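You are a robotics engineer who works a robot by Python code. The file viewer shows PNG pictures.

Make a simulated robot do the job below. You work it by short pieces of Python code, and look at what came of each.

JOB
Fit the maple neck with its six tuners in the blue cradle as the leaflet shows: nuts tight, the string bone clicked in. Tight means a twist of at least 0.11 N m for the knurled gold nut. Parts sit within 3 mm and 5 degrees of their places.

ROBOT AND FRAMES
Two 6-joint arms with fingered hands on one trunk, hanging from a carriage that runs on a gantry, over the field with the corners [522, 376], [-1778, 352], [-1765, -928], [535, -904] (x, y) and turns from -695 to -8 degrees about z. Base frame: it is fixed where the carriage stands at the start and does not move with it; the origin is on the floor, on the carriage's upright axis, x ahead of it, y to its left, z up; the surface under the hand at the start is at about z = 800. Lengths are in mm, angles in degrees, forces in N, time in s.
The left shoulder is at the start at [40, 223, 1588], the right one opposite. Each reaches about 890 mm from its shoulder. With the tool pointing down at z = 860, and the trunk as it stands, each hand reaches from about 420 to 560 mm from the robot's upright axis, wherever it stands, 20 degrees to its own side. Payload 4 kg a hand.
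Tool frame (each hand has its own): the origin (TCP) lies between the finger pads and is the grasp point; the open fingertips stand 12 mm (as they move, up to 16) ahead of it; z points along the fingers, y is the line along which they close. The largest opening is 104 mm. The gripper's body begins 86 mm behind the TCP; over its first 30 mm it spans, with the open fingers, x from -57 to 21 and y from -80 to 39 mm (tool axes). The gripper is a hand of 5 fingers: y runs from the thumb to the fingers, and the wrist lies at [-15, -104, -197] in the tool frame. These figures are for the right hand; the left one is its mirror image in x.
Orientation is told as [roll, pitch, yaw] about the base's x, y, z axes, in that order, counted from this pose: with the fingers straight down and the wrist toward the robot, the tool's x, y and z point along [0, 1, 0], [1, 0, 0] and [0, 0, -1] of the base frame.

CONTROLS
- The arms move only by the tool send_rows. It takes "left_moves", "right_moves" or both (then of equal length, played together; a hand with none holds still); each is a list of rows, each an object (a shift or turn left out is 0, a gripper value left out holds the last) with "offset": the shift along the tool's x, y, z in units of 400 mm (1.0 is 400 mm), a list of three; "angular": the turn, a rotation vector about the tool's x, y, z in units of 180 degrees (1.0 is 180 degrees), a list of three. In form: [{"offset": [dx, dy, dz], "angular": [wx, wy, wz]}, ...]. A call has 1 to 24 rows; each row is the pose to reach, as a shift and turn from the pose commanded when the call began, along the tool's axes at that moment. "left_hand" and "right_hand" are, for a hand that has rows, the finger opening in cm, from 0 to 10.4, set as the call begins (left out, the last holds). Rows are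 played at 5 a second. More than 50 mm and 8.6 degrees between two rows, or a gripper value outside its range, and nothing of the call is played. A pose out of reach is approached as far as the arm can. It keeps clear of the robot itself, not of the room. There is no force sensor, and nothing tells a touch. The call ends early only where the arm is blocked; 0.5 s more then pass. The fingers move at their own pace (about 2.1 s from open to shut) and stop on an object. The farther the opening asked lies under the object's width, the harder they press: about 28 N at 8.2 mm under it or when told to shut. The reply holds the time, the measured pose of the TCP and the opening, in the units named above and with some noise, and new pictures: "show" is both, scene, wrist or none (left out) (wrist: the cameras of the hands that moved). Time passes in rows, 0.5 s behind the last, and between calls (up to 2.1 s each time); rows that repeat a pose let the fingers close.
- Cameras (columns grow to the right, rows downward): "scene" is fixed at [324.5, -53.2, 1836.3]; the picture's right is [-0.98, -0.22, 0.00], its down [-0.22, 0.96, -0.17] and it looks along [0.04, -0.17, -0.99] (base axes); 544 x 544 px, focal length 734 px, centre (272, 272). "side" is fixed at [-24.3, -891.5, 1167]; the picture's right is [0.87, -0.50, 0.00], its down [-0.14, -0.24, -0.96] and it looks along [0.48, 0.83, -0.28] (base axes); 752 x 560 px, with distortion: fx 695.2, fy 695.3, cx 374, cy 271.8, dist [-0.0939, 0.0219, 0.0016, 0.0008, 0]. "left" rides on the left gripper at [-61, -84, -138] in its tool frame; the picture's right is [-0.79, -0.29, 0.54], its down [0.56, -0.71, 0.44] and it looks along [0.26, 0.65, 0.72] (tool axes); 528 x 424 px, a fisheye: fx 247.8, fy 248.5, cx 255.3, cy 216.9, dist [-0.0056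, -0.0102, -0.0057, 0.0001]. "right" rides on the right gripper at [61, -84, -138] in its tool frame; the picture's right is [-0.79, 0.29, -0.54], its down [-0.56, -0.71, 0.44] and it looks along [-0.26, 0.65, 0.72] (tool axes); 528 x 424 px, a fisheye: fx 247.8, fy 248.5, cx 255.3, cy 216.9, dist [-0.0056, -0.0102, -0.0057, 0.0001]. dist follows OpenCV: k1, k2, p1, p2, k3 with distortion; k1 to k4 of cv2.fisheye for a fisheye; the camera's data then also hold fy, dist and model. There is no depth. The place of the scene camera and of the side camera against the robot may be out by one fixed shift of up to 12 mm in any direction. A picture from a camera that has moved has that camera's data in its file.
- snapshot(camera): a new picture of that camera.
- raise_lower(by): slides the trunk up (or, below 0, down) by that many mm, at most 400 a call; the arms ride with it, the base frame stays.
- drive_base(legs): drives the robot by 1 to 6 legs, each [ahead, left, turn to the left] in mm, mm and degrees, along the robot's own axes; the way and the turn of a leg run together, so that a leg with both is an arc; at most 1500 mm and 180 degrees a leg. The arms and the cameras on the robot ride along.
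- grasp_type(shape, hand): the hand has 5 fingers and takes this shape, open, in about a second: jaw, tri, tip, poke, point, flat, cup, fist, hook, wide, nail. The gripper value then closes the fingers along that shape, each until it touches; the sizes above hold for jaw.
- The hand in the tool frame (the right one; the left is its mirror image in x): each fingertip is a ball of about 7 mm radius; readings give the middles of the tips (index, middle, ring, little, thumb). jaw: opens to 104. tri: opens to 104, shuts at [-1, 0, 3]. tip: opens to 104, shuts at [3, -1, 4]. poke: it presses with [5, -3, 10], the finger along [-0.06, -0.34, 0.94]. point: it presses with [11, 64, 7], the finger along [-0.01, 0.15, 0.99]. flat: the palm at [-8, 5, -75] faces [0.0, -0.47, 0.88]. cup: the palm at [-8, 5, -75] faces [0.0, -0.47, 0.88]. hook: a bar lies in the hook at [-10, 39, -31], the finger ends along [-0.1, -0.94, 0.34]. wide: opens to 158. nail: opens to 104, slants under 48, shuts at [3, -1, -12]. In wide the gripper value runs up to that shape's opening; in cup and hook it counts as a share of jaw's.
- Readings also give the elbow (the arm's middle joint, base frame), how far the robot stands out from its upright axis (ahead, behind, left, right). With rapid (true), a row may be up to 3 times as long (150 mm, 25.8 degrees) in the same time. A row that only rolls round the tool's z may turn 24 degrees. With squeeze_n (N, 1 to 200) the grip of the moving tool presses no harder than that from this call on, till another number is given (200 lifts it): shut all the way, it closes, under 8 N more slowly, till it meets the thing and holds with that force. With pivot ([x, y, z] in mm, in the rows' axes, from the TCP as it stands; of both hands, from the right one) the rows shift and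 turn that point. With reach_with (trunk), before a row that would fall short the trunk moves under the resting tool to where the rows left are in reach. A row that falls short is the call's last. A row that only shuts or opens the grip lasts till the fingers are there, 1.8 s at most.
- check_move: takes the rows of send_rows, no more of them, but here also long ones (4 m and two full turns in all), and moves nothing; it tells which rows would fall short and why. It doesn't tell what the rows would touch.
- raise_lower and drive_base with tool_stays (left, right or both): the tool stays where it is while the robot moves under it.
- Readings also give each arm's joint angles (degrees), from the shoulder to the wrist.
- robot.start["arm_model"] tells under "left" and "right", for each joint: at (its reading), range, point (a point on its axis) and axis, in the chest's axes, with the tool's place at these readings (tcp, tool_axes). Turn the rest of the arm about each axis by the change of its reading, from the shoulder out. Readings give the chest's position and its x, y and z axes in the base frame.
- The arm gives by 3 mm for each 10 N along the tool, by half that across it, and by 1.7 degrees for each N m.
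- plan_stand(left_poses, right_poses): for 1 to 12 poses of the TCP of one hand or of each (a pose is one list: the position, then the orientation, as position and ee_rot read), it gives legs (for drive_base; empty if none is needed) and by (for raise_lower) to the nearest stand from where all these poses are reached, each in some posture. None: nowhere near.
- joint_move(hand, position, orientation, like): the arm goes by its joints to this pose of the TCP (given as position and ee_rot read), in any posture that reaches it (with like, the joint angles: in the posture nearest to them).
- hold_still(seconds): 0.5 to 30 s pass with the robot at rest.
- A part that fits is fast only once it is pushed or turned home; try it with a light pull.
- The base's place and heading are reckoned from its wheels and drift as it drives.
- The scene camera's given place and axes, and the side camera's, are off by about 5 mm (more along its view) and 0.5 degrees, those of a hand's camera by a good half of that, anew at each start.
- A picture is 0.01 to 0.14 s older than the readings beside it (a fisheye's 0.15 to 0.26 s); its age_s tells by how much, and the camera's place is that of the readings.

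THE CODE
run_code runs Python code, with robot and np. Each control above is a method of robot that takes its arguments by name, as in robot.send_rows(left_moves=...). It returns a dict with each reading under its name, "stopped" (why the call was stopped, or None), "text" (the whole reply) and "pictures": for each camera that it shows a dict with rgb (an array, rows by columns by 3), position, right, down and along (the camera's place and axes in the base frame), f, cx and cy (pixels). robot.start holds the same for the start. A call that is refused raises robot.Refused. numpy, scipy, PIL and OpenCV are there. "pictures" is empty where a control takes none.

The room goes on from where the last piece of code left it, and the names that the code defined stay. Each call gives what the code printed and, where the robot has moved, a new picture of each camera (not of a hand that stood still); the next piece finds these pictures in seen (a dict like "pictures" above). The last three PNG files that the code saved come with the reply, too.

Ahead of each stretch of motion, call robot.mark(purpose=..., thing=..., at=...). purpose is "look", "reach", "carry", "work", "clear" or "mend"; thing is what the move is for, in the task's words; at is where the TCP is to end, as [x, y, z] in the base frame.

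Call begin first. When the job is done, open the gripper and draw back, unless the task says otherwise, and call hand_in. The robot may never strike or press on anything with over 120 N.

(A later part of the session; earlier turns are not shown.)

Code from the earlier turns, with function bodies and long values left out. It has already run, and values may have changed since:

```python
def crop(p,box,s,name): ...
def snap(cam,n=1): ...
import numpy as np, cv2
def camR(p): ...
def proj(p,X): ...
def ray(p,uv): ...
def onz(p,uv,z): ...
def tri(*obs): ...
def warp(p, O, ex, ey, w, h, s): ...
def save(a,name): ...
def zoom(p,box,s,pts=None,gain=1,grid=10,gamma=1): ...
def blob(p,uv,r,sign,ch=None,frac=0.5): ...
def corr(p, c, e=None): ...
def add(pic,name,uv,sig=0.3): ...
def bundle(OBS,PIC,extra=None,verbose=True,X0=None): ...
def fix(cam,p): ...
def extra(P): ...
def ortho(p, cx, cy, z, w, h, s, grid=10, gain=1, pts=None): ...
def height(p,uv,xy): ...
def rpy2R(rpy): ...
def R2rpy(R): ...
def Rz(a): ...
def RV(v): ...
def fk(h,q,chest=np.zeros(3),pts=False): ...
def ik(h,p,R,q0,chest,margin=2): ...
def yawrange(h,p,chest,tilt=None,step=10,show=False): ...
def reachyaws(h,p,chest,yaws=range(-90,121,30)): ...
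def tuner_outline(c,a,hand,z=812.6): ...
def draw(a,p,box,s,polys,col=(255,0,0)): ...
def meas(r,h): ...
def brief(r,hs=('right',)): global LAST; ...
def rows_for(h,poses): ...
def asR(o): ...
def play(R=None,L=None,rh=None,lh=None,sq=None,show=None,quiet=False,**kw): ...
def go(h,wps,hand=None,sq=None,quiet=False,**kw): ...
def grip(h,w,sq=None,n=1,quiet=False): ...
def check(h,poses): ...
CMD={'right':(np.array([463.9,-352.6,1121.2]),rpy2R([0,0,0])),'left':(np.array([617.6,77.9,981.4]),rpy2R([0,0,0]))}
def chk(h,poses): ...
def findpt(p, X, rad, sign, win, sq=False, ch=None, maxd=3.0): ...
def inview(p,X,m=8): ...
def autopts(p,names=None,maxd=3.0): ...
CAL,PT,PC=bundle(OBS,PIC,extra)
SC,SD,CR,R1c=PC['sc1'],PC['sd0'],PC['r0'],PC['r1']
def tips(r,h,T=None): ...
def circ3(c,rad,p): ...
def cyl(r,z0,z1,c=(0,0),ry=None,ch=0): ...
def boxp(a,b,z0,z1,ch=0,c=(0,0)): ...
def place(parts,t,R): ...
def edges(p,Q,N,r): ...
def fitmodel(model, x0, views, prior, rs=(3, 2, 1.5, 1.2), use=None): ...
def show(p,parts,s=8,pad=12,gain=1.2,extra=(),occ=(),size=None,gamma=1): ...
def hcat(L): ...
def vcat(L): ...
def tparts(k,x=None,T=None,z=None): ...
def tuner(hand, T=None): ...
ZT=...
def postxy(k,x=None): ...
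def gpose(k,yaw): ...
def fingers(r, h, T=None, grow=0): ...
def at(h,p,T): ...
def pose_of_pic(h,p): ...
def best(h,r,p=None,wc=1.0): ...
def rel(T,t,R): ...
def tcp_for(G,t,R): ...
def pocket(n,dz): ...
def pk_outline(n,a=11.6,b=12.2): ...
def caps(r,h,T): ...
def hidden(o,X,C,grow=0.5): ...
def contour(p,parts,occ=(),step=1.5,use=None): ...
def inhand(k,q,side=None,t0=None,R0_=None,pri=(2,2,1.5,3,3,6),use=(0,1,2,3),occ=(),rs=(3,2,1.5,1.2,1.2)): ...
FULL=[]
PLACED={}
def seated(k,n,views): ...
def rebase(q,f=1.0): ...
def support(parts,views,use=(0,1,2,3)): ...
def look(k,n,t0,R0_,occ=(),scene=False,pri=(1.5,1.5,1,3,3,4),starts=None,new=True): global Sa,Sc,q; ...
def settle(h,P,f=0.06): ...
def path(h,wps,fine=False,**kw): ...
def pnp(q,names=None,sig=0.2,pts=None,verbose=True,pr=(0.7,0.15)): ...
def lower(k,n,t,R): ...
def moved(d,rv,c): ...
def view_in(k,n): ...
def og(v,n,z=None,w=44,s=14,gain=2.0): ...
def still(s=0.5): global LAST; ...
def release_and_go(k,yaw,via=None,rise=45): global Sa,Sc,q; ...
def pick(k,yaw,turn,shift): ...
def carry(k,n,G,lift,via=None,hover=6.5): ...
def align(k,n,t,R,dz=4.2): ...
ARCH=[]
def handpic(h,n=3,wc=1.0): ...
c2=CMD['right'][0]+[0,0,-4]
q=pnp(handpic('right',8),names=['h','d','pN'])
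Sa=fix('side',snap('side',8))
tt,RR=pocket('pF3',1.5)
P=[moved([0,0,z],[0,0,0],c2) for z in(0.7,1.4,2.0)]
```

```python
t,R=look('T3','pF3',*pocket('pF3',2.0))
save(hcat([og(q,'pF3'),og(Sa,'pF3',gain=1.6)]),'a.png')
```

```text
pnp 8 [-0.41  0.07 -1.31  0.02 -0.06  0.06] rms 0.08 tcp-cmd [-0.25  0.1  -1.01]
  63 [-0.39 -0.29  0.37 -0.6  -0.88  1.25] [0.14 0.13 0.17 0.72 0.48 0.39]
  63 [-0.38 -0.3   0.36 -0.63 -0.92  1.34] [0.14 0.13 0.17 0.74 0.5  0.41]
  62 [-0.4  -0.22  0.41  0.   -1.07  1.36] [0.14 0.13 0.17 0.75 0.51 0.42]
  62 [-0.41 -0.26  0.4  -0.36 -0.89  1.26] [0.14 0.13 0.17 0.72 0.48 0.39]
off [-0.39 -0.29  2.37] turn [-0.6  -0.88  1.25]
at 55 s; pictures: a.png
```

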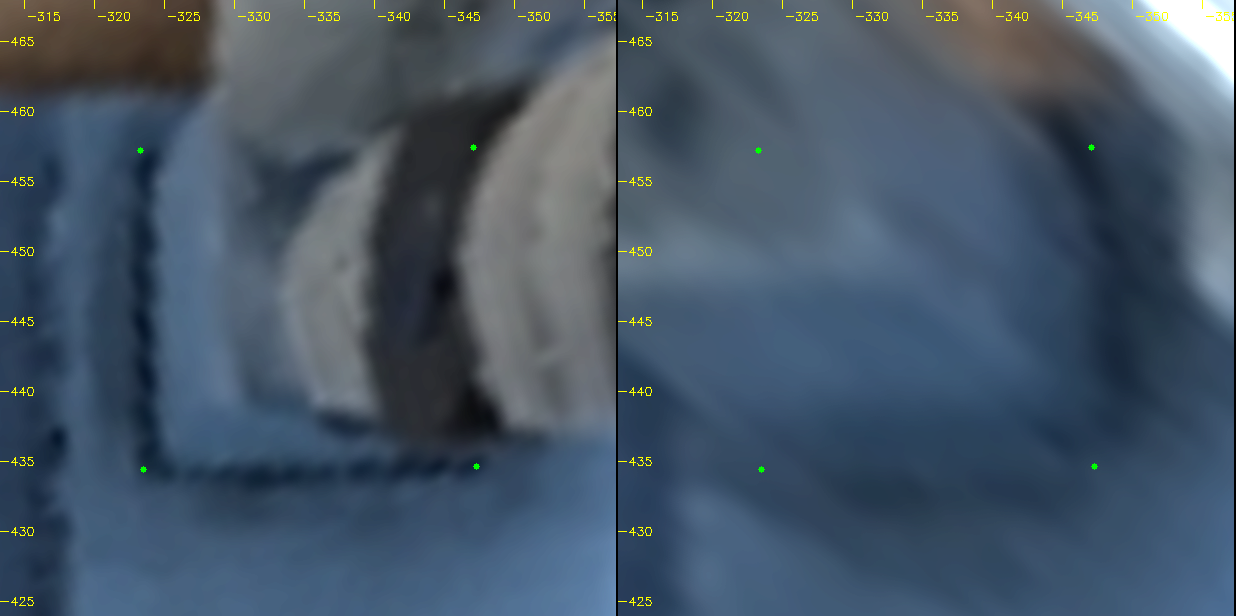

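```python
P=[moved([-0.2,0.1,z],[0,0,0],c2) for z in(-0.9,-1.8,-2.6)]
r=play(R=P,quiet=True); brief(still())
view_in('T3','pF3')
```

```text
t 55.9 stopped None chest [0.4, -0.4, 1447.2]
  right [ 444.  -332.2  836.7] [-0.1, -1.2, -3.9] w 0.9 | meas-cmd [ 0.46 -0.13  0.81] [-0.24 -0.05  0.2 ] q [-6.1, 8.1, 0.0, 87.3, 5.0, -43.1, 5.0]
pnp 8 [ 0.56 -0.5  -1.34  0.04 -0.09  0.06] rms 0.09 tcp-cmd [ 0.86 -0.18 -0.84]
at 56 s; pictures: scene, side, a.png
```

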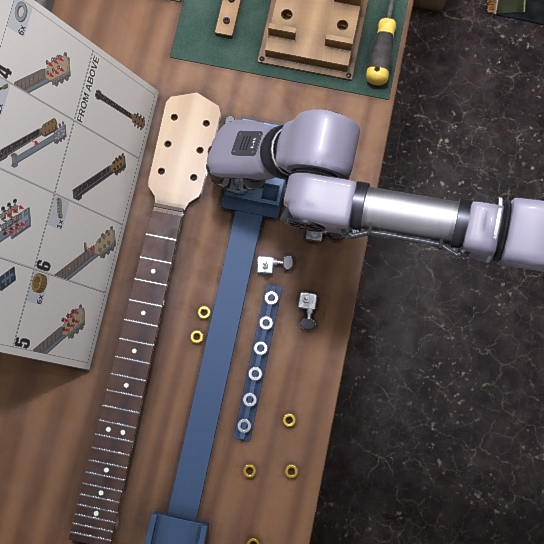

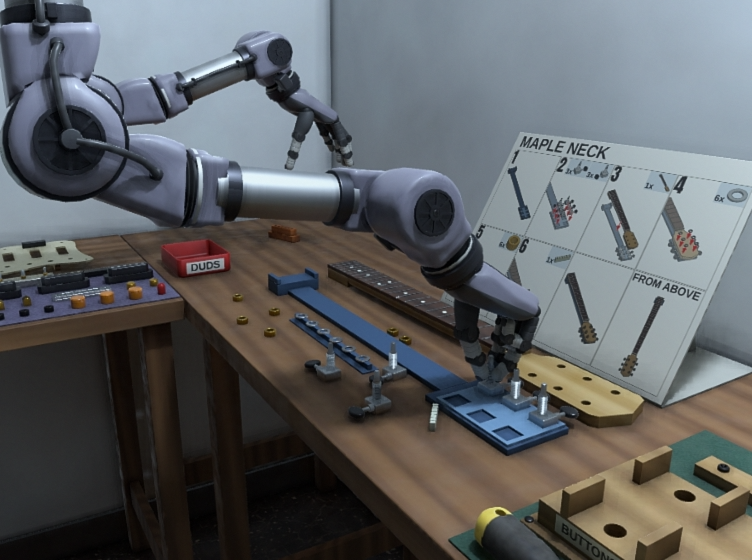

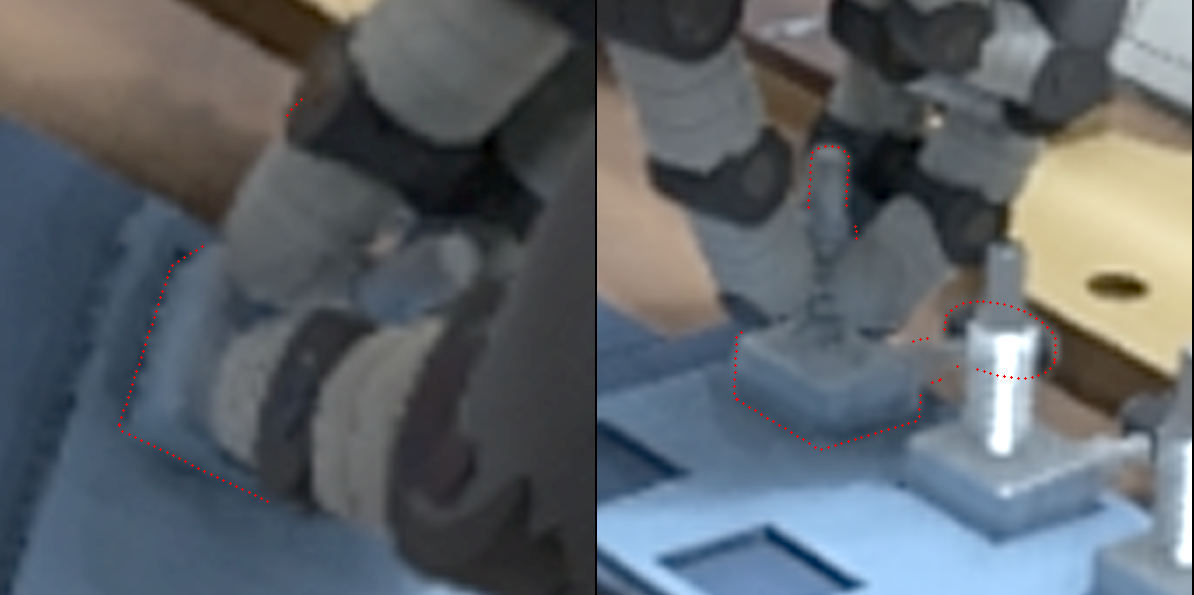

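```python
FULL.append('pF3'); PLACED['T3']=place(tuner('R'),*pocket('pF3',0))
qb=pnp(handpic('right',8),names=['h','d','pN'])
def bone(x,z=None,L=21.5,W=3,Hh=9): return place([boxp(L,W,0,Hh)],np.r_[x[:2],ZT if z is None else z],Rz(x[2]))
xb,s_,e=fitmodel(lambda x:bone(x[:3],L=x[3],W=x[4],Hh=x[5]),[359,-347,51.5,21.5,3,9],[(qb,[]),(R1c,[]),(PC['sc0'],[]),(SD,[]),(CR,[])],[2,2,4,1,1,1]); print(xb,s_,e)
pb=bone(xb[:3],L=xb[3],W=xb[4],Hh=xb[5])
save(hcat([show(qb,pb,7,size=75),show(R1c,pb,8,size=55),show(SD,pb,8,size=45)]),'a.png')
save(hcat([ortho(v,xb[0],xb[1],ZT+xb[5],50,50,12,grid=0) for v in(qb,ARCH[0])]),'b.png')
```

```text
pnp 8 [ 0.56 -0.5  -1.34  0.04 -0.09  0.06] rms 0.09 tcp-cmd [ 0.86 -0.18 -0.84]
[ 359.29 -347.03   50.95   21.2     2.83   10.97] [0.08 0.1  0.18 0.12 0.05 0.2 ] 0.5127527867905007
at 56 s; pictures: a.png, b.png
```

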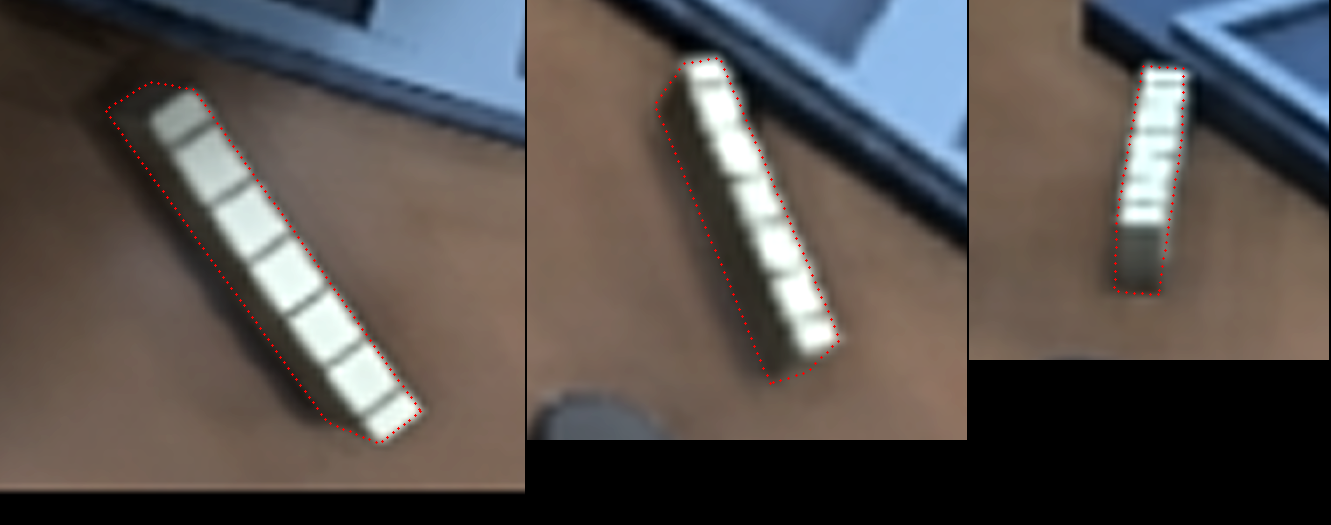

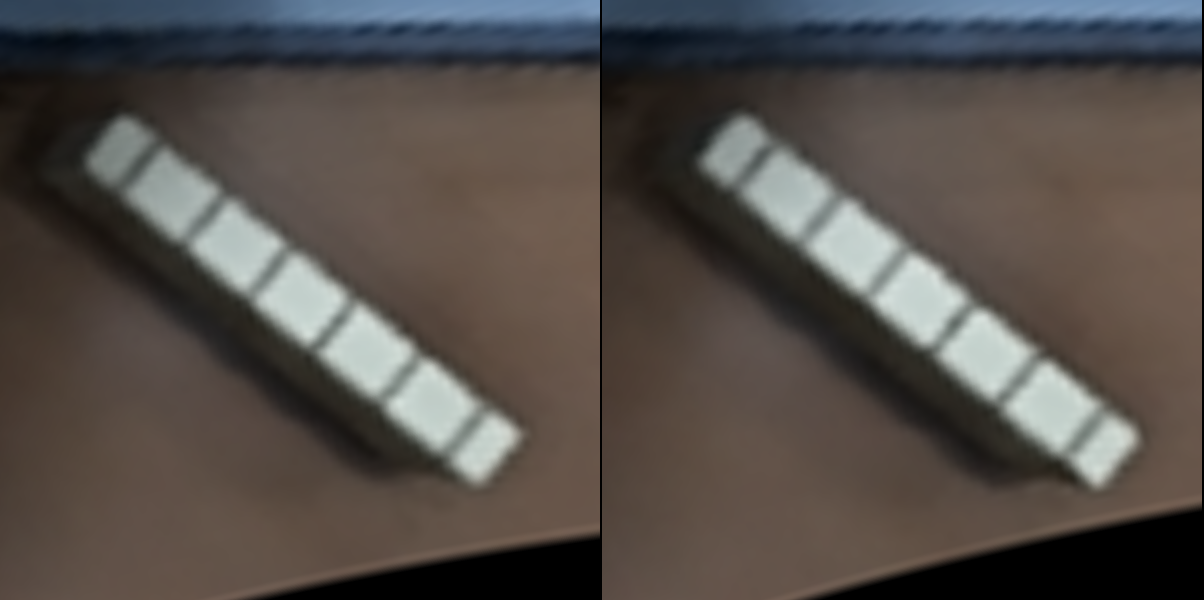

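```python
BY=xb[2]-90; ub=Rz(xb[2])[:,0]
gb=np.r_[xb[:2],ZT+12.6]-4*ub; p0,Rc=CMD['right']
P=path('right',[(p0+[0,0,40],[0,0,-6],22),(gb+[8,0,52],-30,40),(gb+[0,0,25],BY,25),(gb+[0,0,16],BY,12)]); print(len(P),chk('right',P+[(gb,asR(BY))]))
robot.mark(purpose='clear',thing='tuner',at=(p0+[0,0,40]).tolist())
grip('right',22,sq=10,quiet=True)
robot.mark(purpose='reach',thing='string bone',at=gb.tolist())
play(R=P[:3],quiet=True); r=play(R=settle('right',P[3:]),rh=15)
q=pnp(handpic('right'),names=['h','d','pN']); Sa=fix('side',snap('side',4)); Sc=fix('scene',snap('scene',3))
tp=tips(r,'right',q['T']); print(tp)
save(hcat([show(v,pb,6,size=100,extra=[circ3(tp[i],6.5,v) for i in(0,1,4)],gamma=0.8) for v in(q,Sa)]),'a.png')
```

```text
8 every row is in reach
t 60.2 stopped None chest [0.2, -0.4, 1447.2]
  right [ 357.1 -349.5  829.5] [0.1, 0.2, -39.2] w 16.6 | meas-cmd [ 0.33  0.64 -0.75] [ 0.2   0.09 -0.15] q [-16.9, 2.9, 0.0, 91.4, -27.4, -48.5, 54.4]
pnp 7 [-0.23  0.38 -0.72  0.03  0.06 -0.08] rms 0.06 tcp-cmd [-0.35  0.94 -1.13]
[[ 371.82 -352.61  824.79]
 [ 360.83 -365.45  825.19]
 [ 334.75 -365.73  884.44]
 [ 323.45 -376.13  891.15]
 [ 344.46 -339.96  826.17]]
at 60 s; pictures: scene, right, side, a.png
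```

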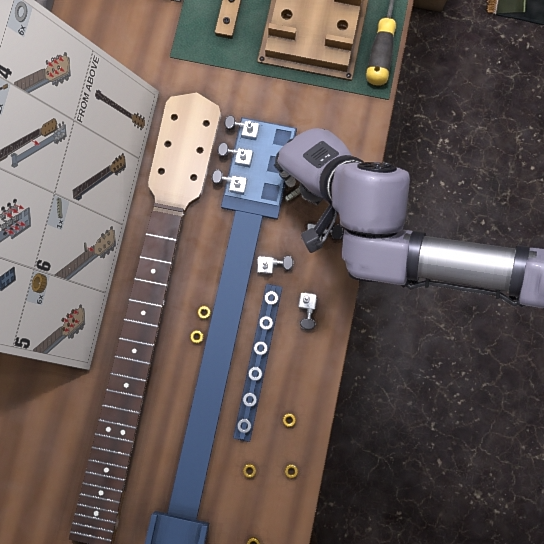

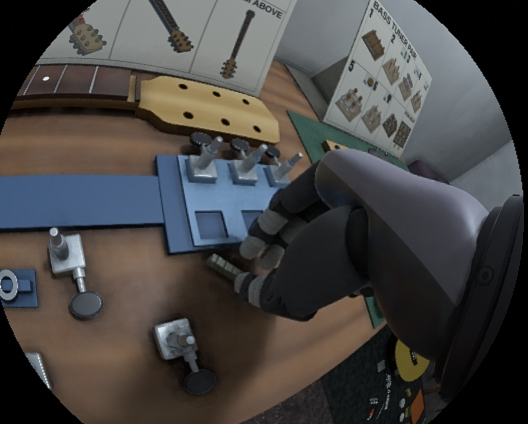

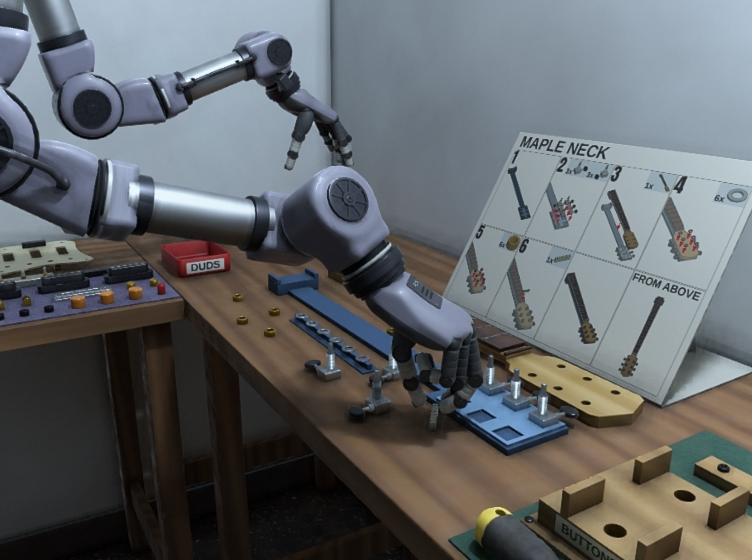

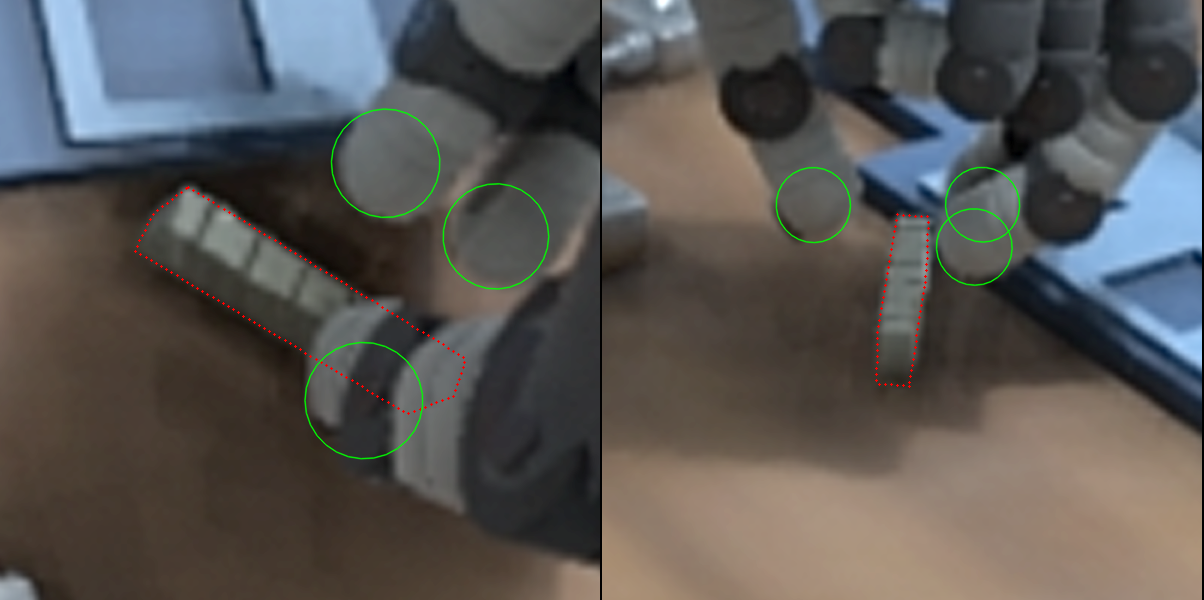

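```python
rebase(q,0.7)
go('right',[(gb,BY,10)],quiet=True)
r=grip('right',0,sq=6); print(r['right_fingertips'])
q=handpic('right'); Sa=fix('side',snap('side',4))
save(hcat([show(v,pb,6,size=100,gamma=0.8) for v in(q,Sa)]),'a.png')
```

```text
t 62.4 stopped None chest [0.2, -0.4, 1447.2]
  right [ 355.6 -350.2  817. ] [0.0, 0.1, -39.2] w 1.4 | meas-cmd [-1.17 -0.06  2.75] [ 0.06  0.08 -0.15] q [-16.5, 3.0, 0.0, 88.3, -28.5, -46.1, 56.0]
[[6.2, 7.5, 4.4], [-10.2, 5.5, 4.2], [-26.9, -7.4, -57.1], [-41.4, -9.8, -64.8], [0.0, -9.6, 3.4]]
at 62 s; pictures: scene, right, side, a.png
```

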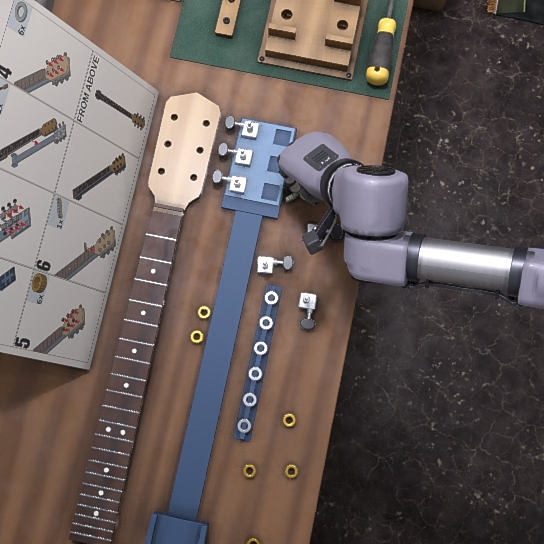

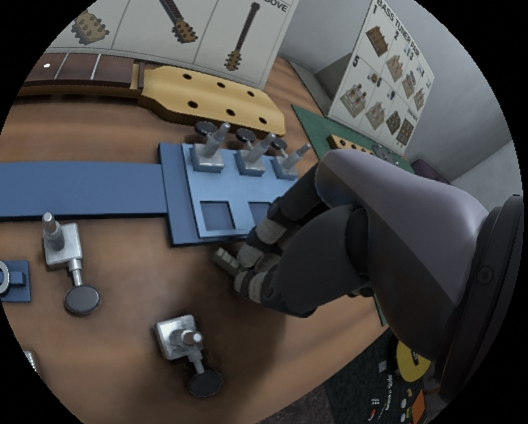

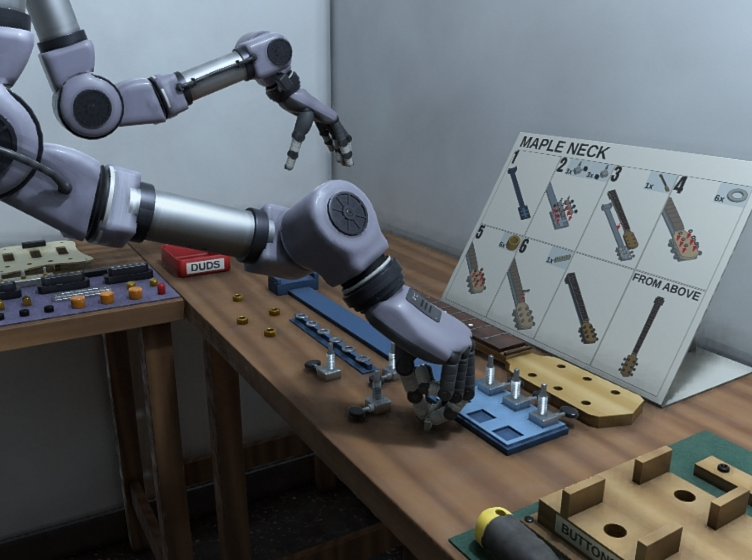

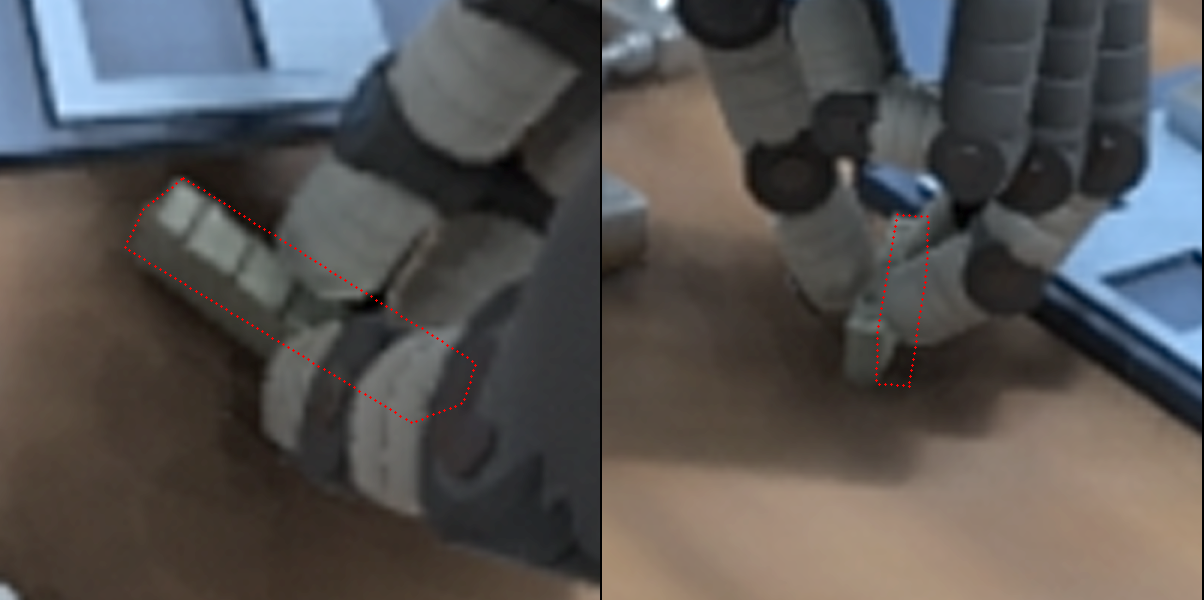

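```python
gs=np.array([303,-412,gb[2]])
robot.mark(purpose='carry',thing='string bone',at=gs.tolist())
r=go('right',[(gb+[0,0,13],BY,9),(gs+[0,0,13],BY,30),(gs+[0,0,-0.3],BY,8)]); print(r['right_fingertips'])
q=handpic('right'); Sa=fix('side',snap('side',4))
pb2=bone([gs[0]+2,gs[1]+3,xb[2]-7],Hh=10.8)
save(hcat([show(v,pb2,6,size=100,gamma=0.8) for v in(q,Sa)]),'a.png')
```

```text
t 64.3 stopped None chest [0.2, -0.4, 1447.2]
  right [ 303.7 -412.   817.1] [0.0, 0.1, -39.2] w 0.0 | meas-cmd [0.7  0.   3.15] [ 0.06  0.08 -0.15] q [-24.9, 13.4, 0.0, 91.9, -21.3, -42.3, 60.5]
[[7.1, 3.7, 4.1], [-10.1, 2.4, 2.9], [-26.2, -7.0, -61.4], [-42.1, -8.7, -65.4], [-0.2, -4.8, 2.0]]
at 64 s; pictures: scene, right, side, a.png
```

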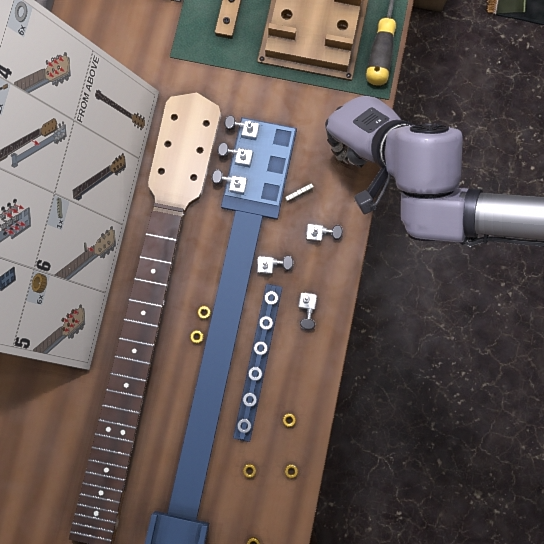

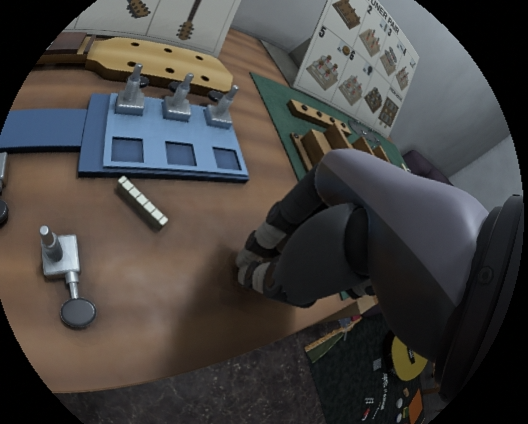

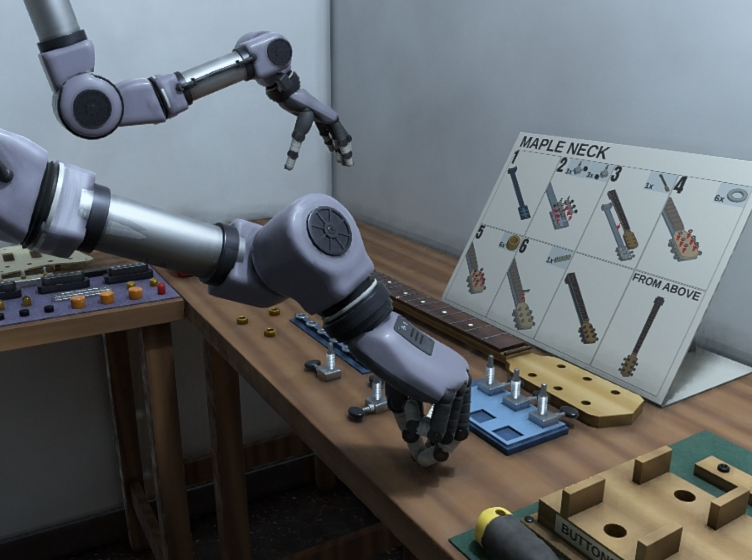

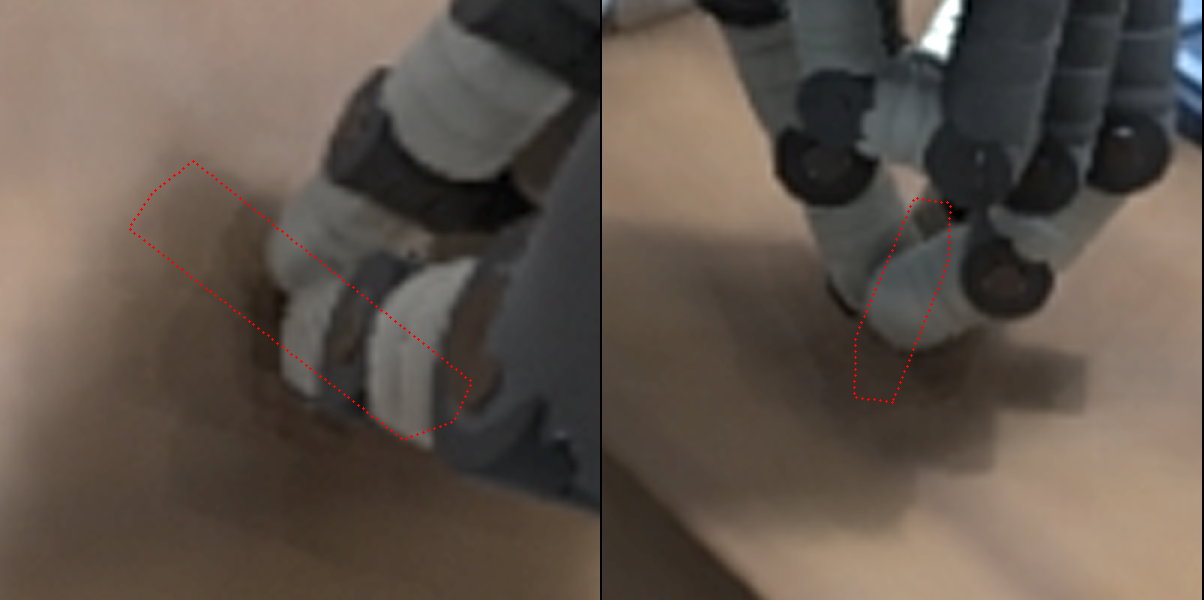

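```python
still()
qa=handpic('right',6); Sa=fix('side',snap('side',6)); Sc=fix('scene',snap('scene',4))
qp=pnp(qa,names=['h','d','pN'])
print('reading',meas(LAST,'right')[0],'pic',pose_of_pic('right',qa['raw'])[0],'fk',fk('right',LAST['right_joint angles'],np.array([0,0,1447.2]))[0],'pnp',qp['T'][0],'cmd',CMD['right'][0])
tp=tips(LAST,'right'); tp2=tips(LAST,'right',qp['T'])
bx=(400,420,460,480)
A=draw(zoom(Sa,bx,10,gamma=0.7),Sa,bx,10,[circ3(tp[i],6.5,Sa) for i in(1,4)]); A=draw(A,Sa,bx,10,[circ3(tp2[i],6.5,Sa) for i in(1,4)],(0,255,0))
xb2,s_,e=fitmodel(lambda x:bone(x,L=21.2,W=2.85,Hh=10.9),[358,-346.5,43],[(qp,[]),(Sc,[])],[2,2,4]); print(xb2,s_,e)
pb=bone(xb2,L=21.2,W=2.85,Hh=10.9)
save(hcat([A,show(qp,pb,7,size=80)]),'a.png')
for a in ARCH: print(pose_of_pic('right',a['raw'])[0]-a['T'][0])
```

```text
pnp 9 [-0.19 -0.65  0.1   0.02 -0.01  0.02] rms 0.07 tcp-cmd [-0.23 -0.55  2.13]
reading [ 303.6 -411.9  817.1] pic [ 302.27 -411.8   816.89] fk [ 302.85 -412.46  817.45] pnp [ 302.77 -412.55  816.08] cmd [ 303.   -412.    813.95]
[ 356.62 -345.14   40.84] [0.09 0.08 0.28] 0.5236717774111592
[ 0.1   0.15 -1.06]
[ 0.37 -0.37  0.42]
[ 0.37 -0.37  0.42]
[-0.5  -0.14 -0.31]
[-0.26 -0.15 -0.92]
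[ 0.78 -0.46  0.68]
[ 0.78 -0.46  0.68]
[0.31 0.65 0.12]
[0.62 0.9  0.83]
[0.62 0.9  0.83]
[-0.04 -0.51 -0.12]
[-0.04 -0.51 -0.12]
[0.15 0.76 0.2 ]
[0.15 0.76 0.2 ]
[-0.58  0.47 -0.06]
[ 0.11 -0.28 -0.16]
[-0.69  0.06  0.92]
[-0.69  0.1   0.91]
at 65 s; pictures: scene, side, a.png
```

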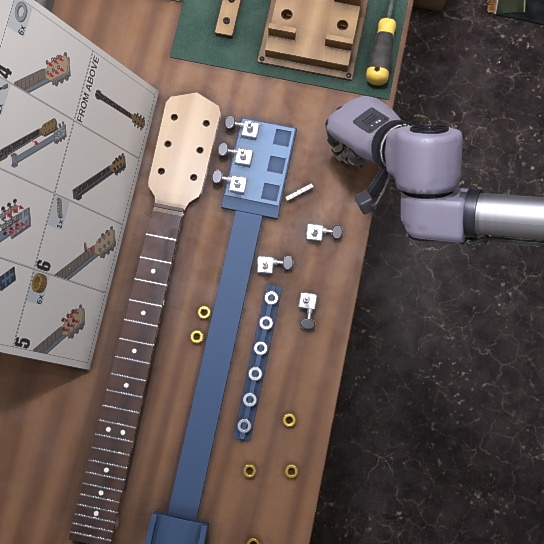

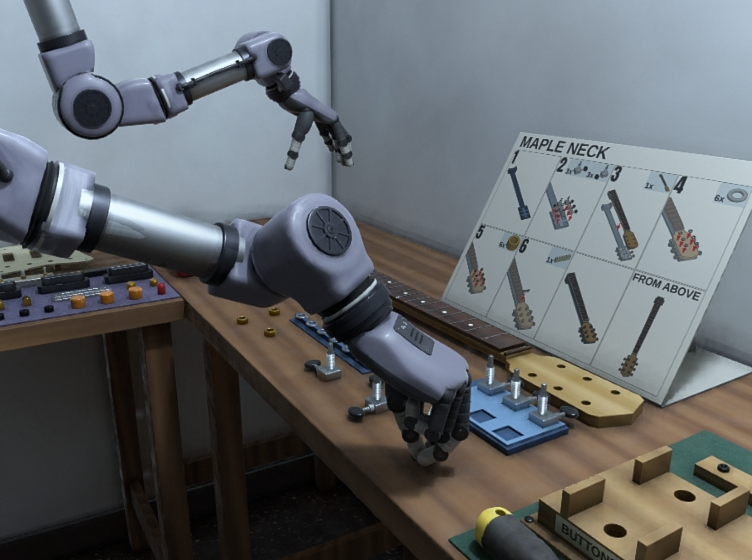

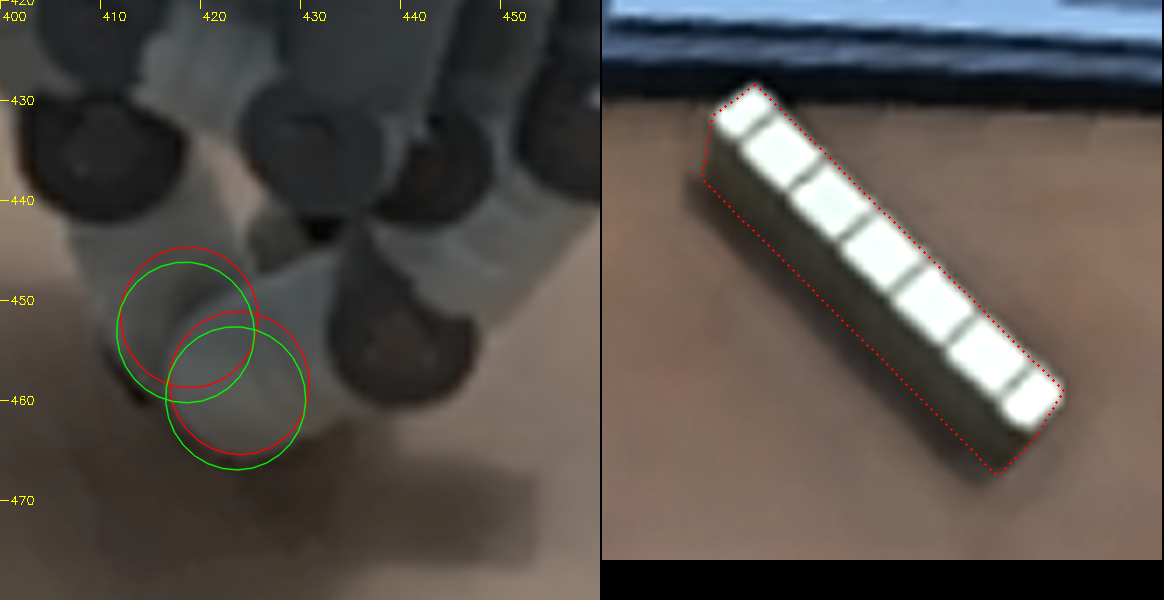

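```python
CMD['right']=(CMD['right'][0]+[0,-0.3,2.5],CMD['right'][1])
def rebase(q,f=1.0):
    h=q['h']; d=q['T'][0]-CMD[h][0]; d[2]=0; CMD[h]=(CMD[h][0]+d*f,CMD[h][1])
xb=xb2; BY=xb[2]-90+2; ub=Rz(xb[2])[:,0]
gb=np.r_[xb[:2],ZT+11.2]-1.5*ub; p0,Rc=CMD['right']
P=path('right',[(p0+[0,0,14],Rc,14),(gb+[0,0,18],BY,25),(gb,BY,9)]); c_=chk('right',P); print(len(P),c_); assert c_.startswith('every')
robot.mark(purpose='mend',thing='string bone',at=gb.tolist())
r=play(R=P,rh=15); r=still(); brief(r)
qa=handpic('right'); q=pnp(qa,names=['h','d','pN']); Sa=fix('side',snap('side',4))
tp=tips(r,'right',q['T']); print(tp)
save(hcat([show(v,pb,6,size=100,extra=[circ3(tp[i],6.5,v) for i in(0,1,4)],gamma=0.8) for v in(q,Sa)]),'a.png')
```

```text
8 every row is in reach
t 66.9 stopped None chest [0.2, -0.5, 1447.2]
  right [ 355.8 -345.5  811.9] [0.0, 0.1, -47.0] w 15.6 | meas-cmd [ 0.31  0.62 -0.95] [0.07 0.07 0.16] q [-14.9, 1.0, 0.0, 85.5, -34.3, -49.2, 65.4]
t 67.4 stopped None chest [0.2, -0.5, 1447.2]
  right [ 355.9 -345.5  811.9] [0.1, 0.1, -47.0] w 15.6 | meas-cmd [ 0.41  0.62 -0.95] [ 0.14 -0.01  0.16] q [-14.9, 1.0, 0.0, 85.5, -34.3, -49.2, 65.4]
pnp 6 [-0.78  0.14 -0.89  0.01  0.09 -0.02] rms 0.03 tcp-cmd [-0.21  0.32 -1.72]
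[[ 369.57 -351.62  806.31]
 [ 357.39 -363.49  807.5 ]
 [ 331.69 -357.77  866.14]
 [ 317.56 -367.1   873.33]
 [ 345.02 -334.31  807.66]]
at 67 s; pictures: scene, right, side, a.png
```

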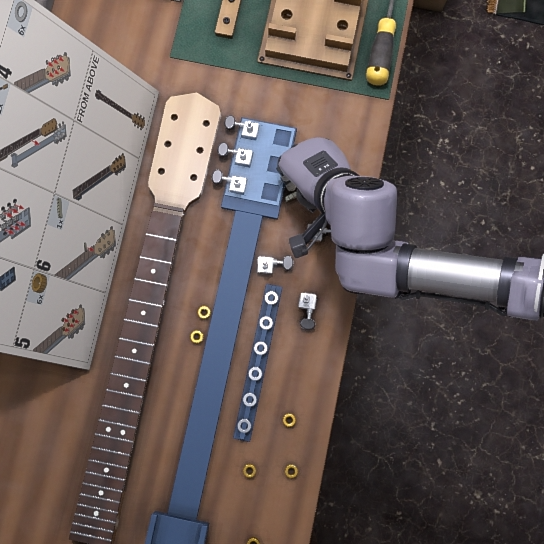

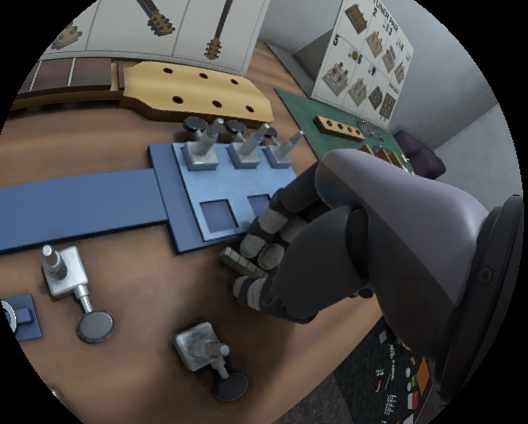

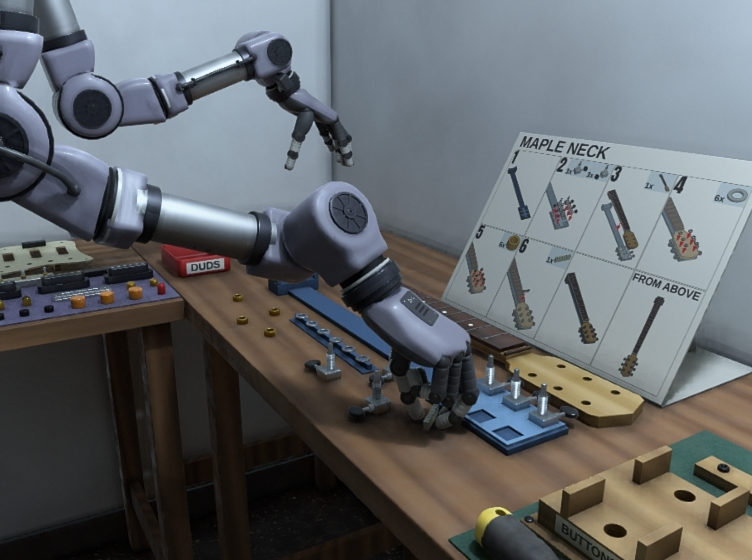

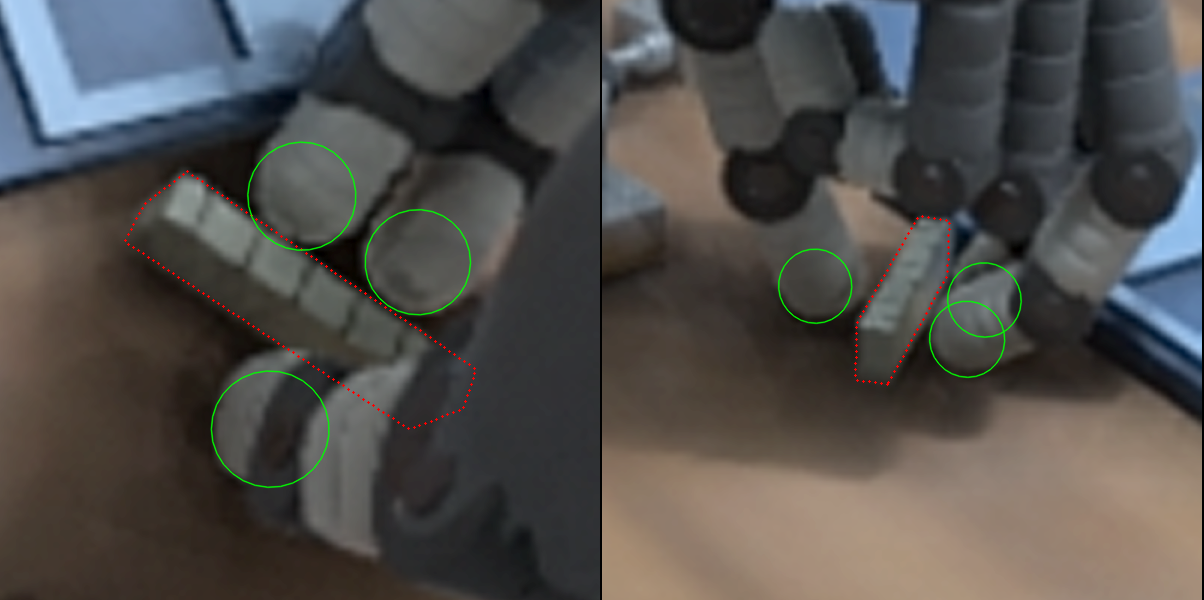

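```python
r=play(R=[(gb+[0,0,0.8],asR(BY))],rh=0,sq=8); print(r['right_fingertips'])
gs=np.array([303,-412,gb[2]+0.8])
robot.mark(purpose='carry',thing='string bone',at=gs.tolist())
r=go('right',[(gb+[-2,-2,13],BY,8)]); print(r['right_fingertips'])
q=handpic('right'); Sa=fix('side',snap('side',4))
save(hcat([show(v,pb,6,size=100,gamma=0.8) for v in(q,Sa)]),'a.png')
```

```text
t 68.5 stopped None chest [0.2, -0.4, 1447.1]
  right [ 356.  -346.   812.4] [0.1, 0.2, -47.0] w 0.8 | meas-cmd [ 0.51  0.12 -1.25] [0.21 0.06 0.16] q [-14.9, 1.1, 0.0, 85.7, -34.0, -49.3, 65.2]
[[6.9, 9.8, 4.7], [-9.7, 8.3, 4.1], [-25.8, -6.9, -56.9], [-42.2, -9.3, -63.4], [0.1, -9.2, 3.0]]
t 69.5 stopped None chest [0.2, -0.4, 1447.1]
  right [ 352.6 -347.9  824.3] [0.1, 0.2, -47.0] w 0.0 | meas-cmd [-0.89  0.22 -1.55] [0.21 0.06 0.16] q [-16.0, 1.1, 0.0, 88.9, -33.0, -51.1, 63.8]
[[6.1, 8.3, 4.0], [-10.2, 7.0, 3.1], [-27.2, -5.8, -64.4], [-41.7, -9.3, -68.9], [0.1, -9.2, 3.0]]
at 70 s; pictures: scene, right, side, a.png
```

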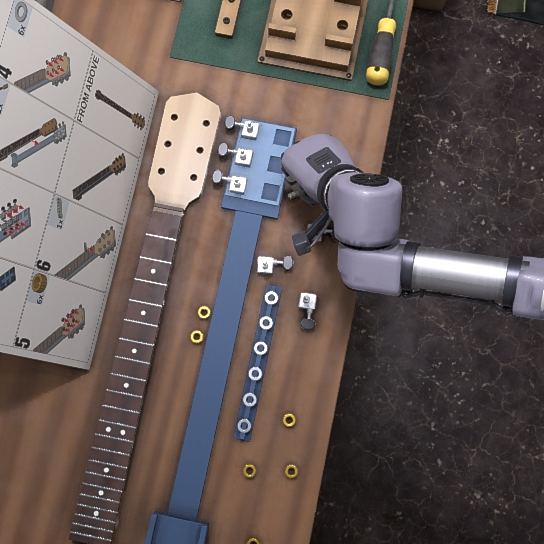

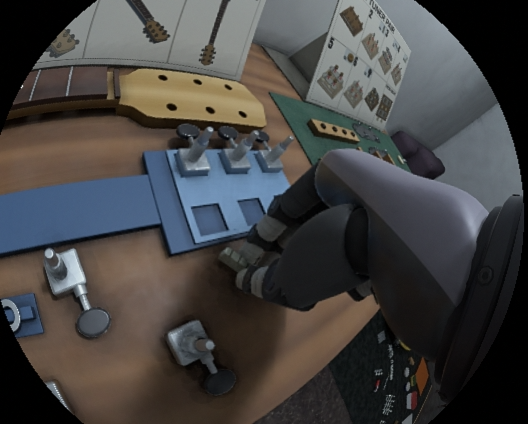

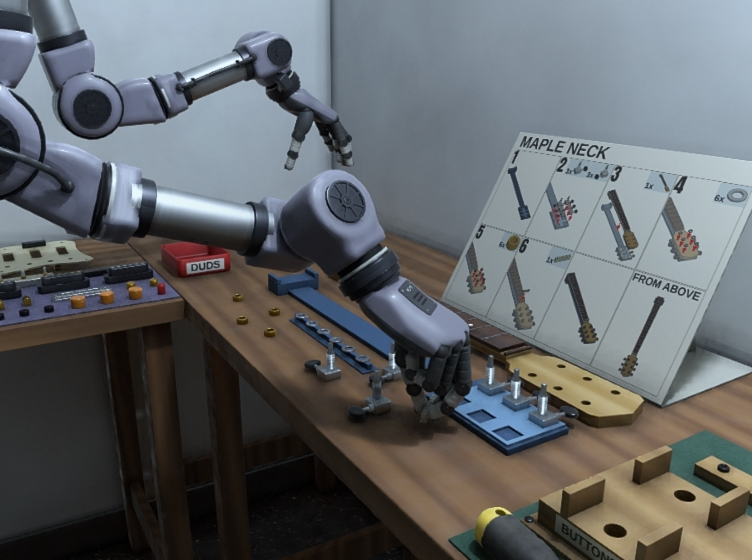

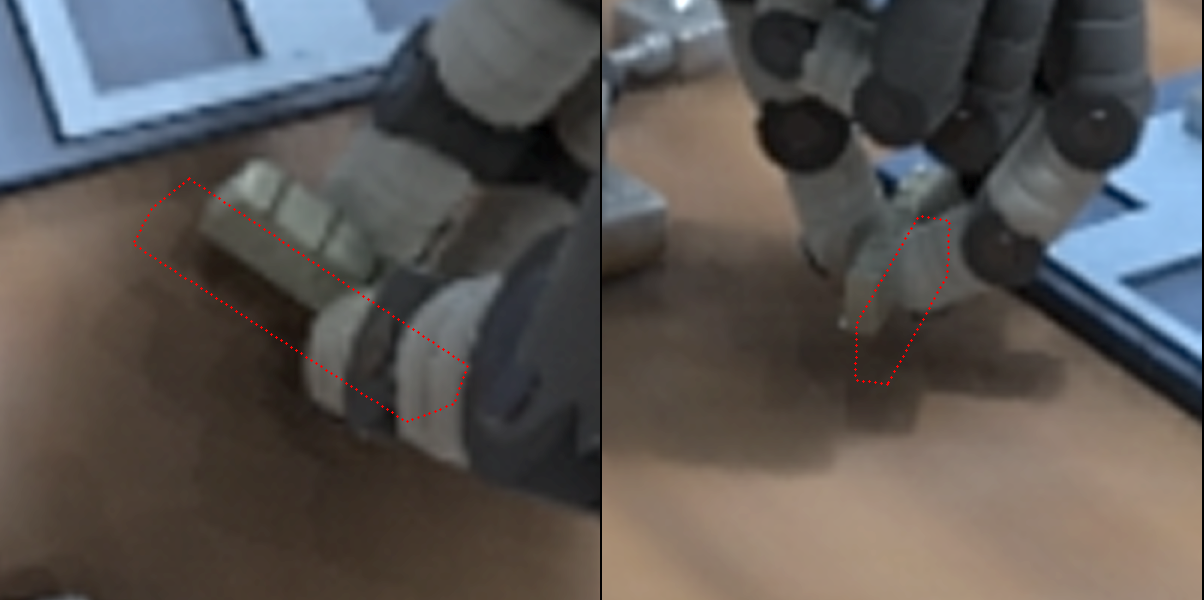

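```python
r=go('right',[(gs+[0,0,12],BY,30),(gs+[0,0,-0.5],BY,8)]); print(r['right_fingertips'])
q=handpic('right'); Sa=fix('side',snap('side',4))
pb2=bone([gs[0]+1.2,gs[1]+1,xb[2]],Hh=10.8)
save(hcat([show(v,pb2,6,size=100,gamma=0.8) for v in(q,Sa)]),'a.png')
```

```text
t 71.1 stopped None chest [0.2, -0.5, 1447.2]
  right [ 304.9 -412.4  812.9] [0.1, 0.2, -47.0] w 0.0 | meas-cmd [ 1.9  -0.4  -0.25] [0.21 0.06 0.16] q [-23.1, 11.4, 0.0, 89.8, -25.8, -46.1, 68.5]
[[6.1, 8.3, 4.0], [-10.2, 7.0, 3.1], [-27.3, -5.5, -66.2], [-42.4, -7.3, -69.8], [0.1, -9.2, 3.0]]
at 71 s; pictures: scene, right, side, a.png
```

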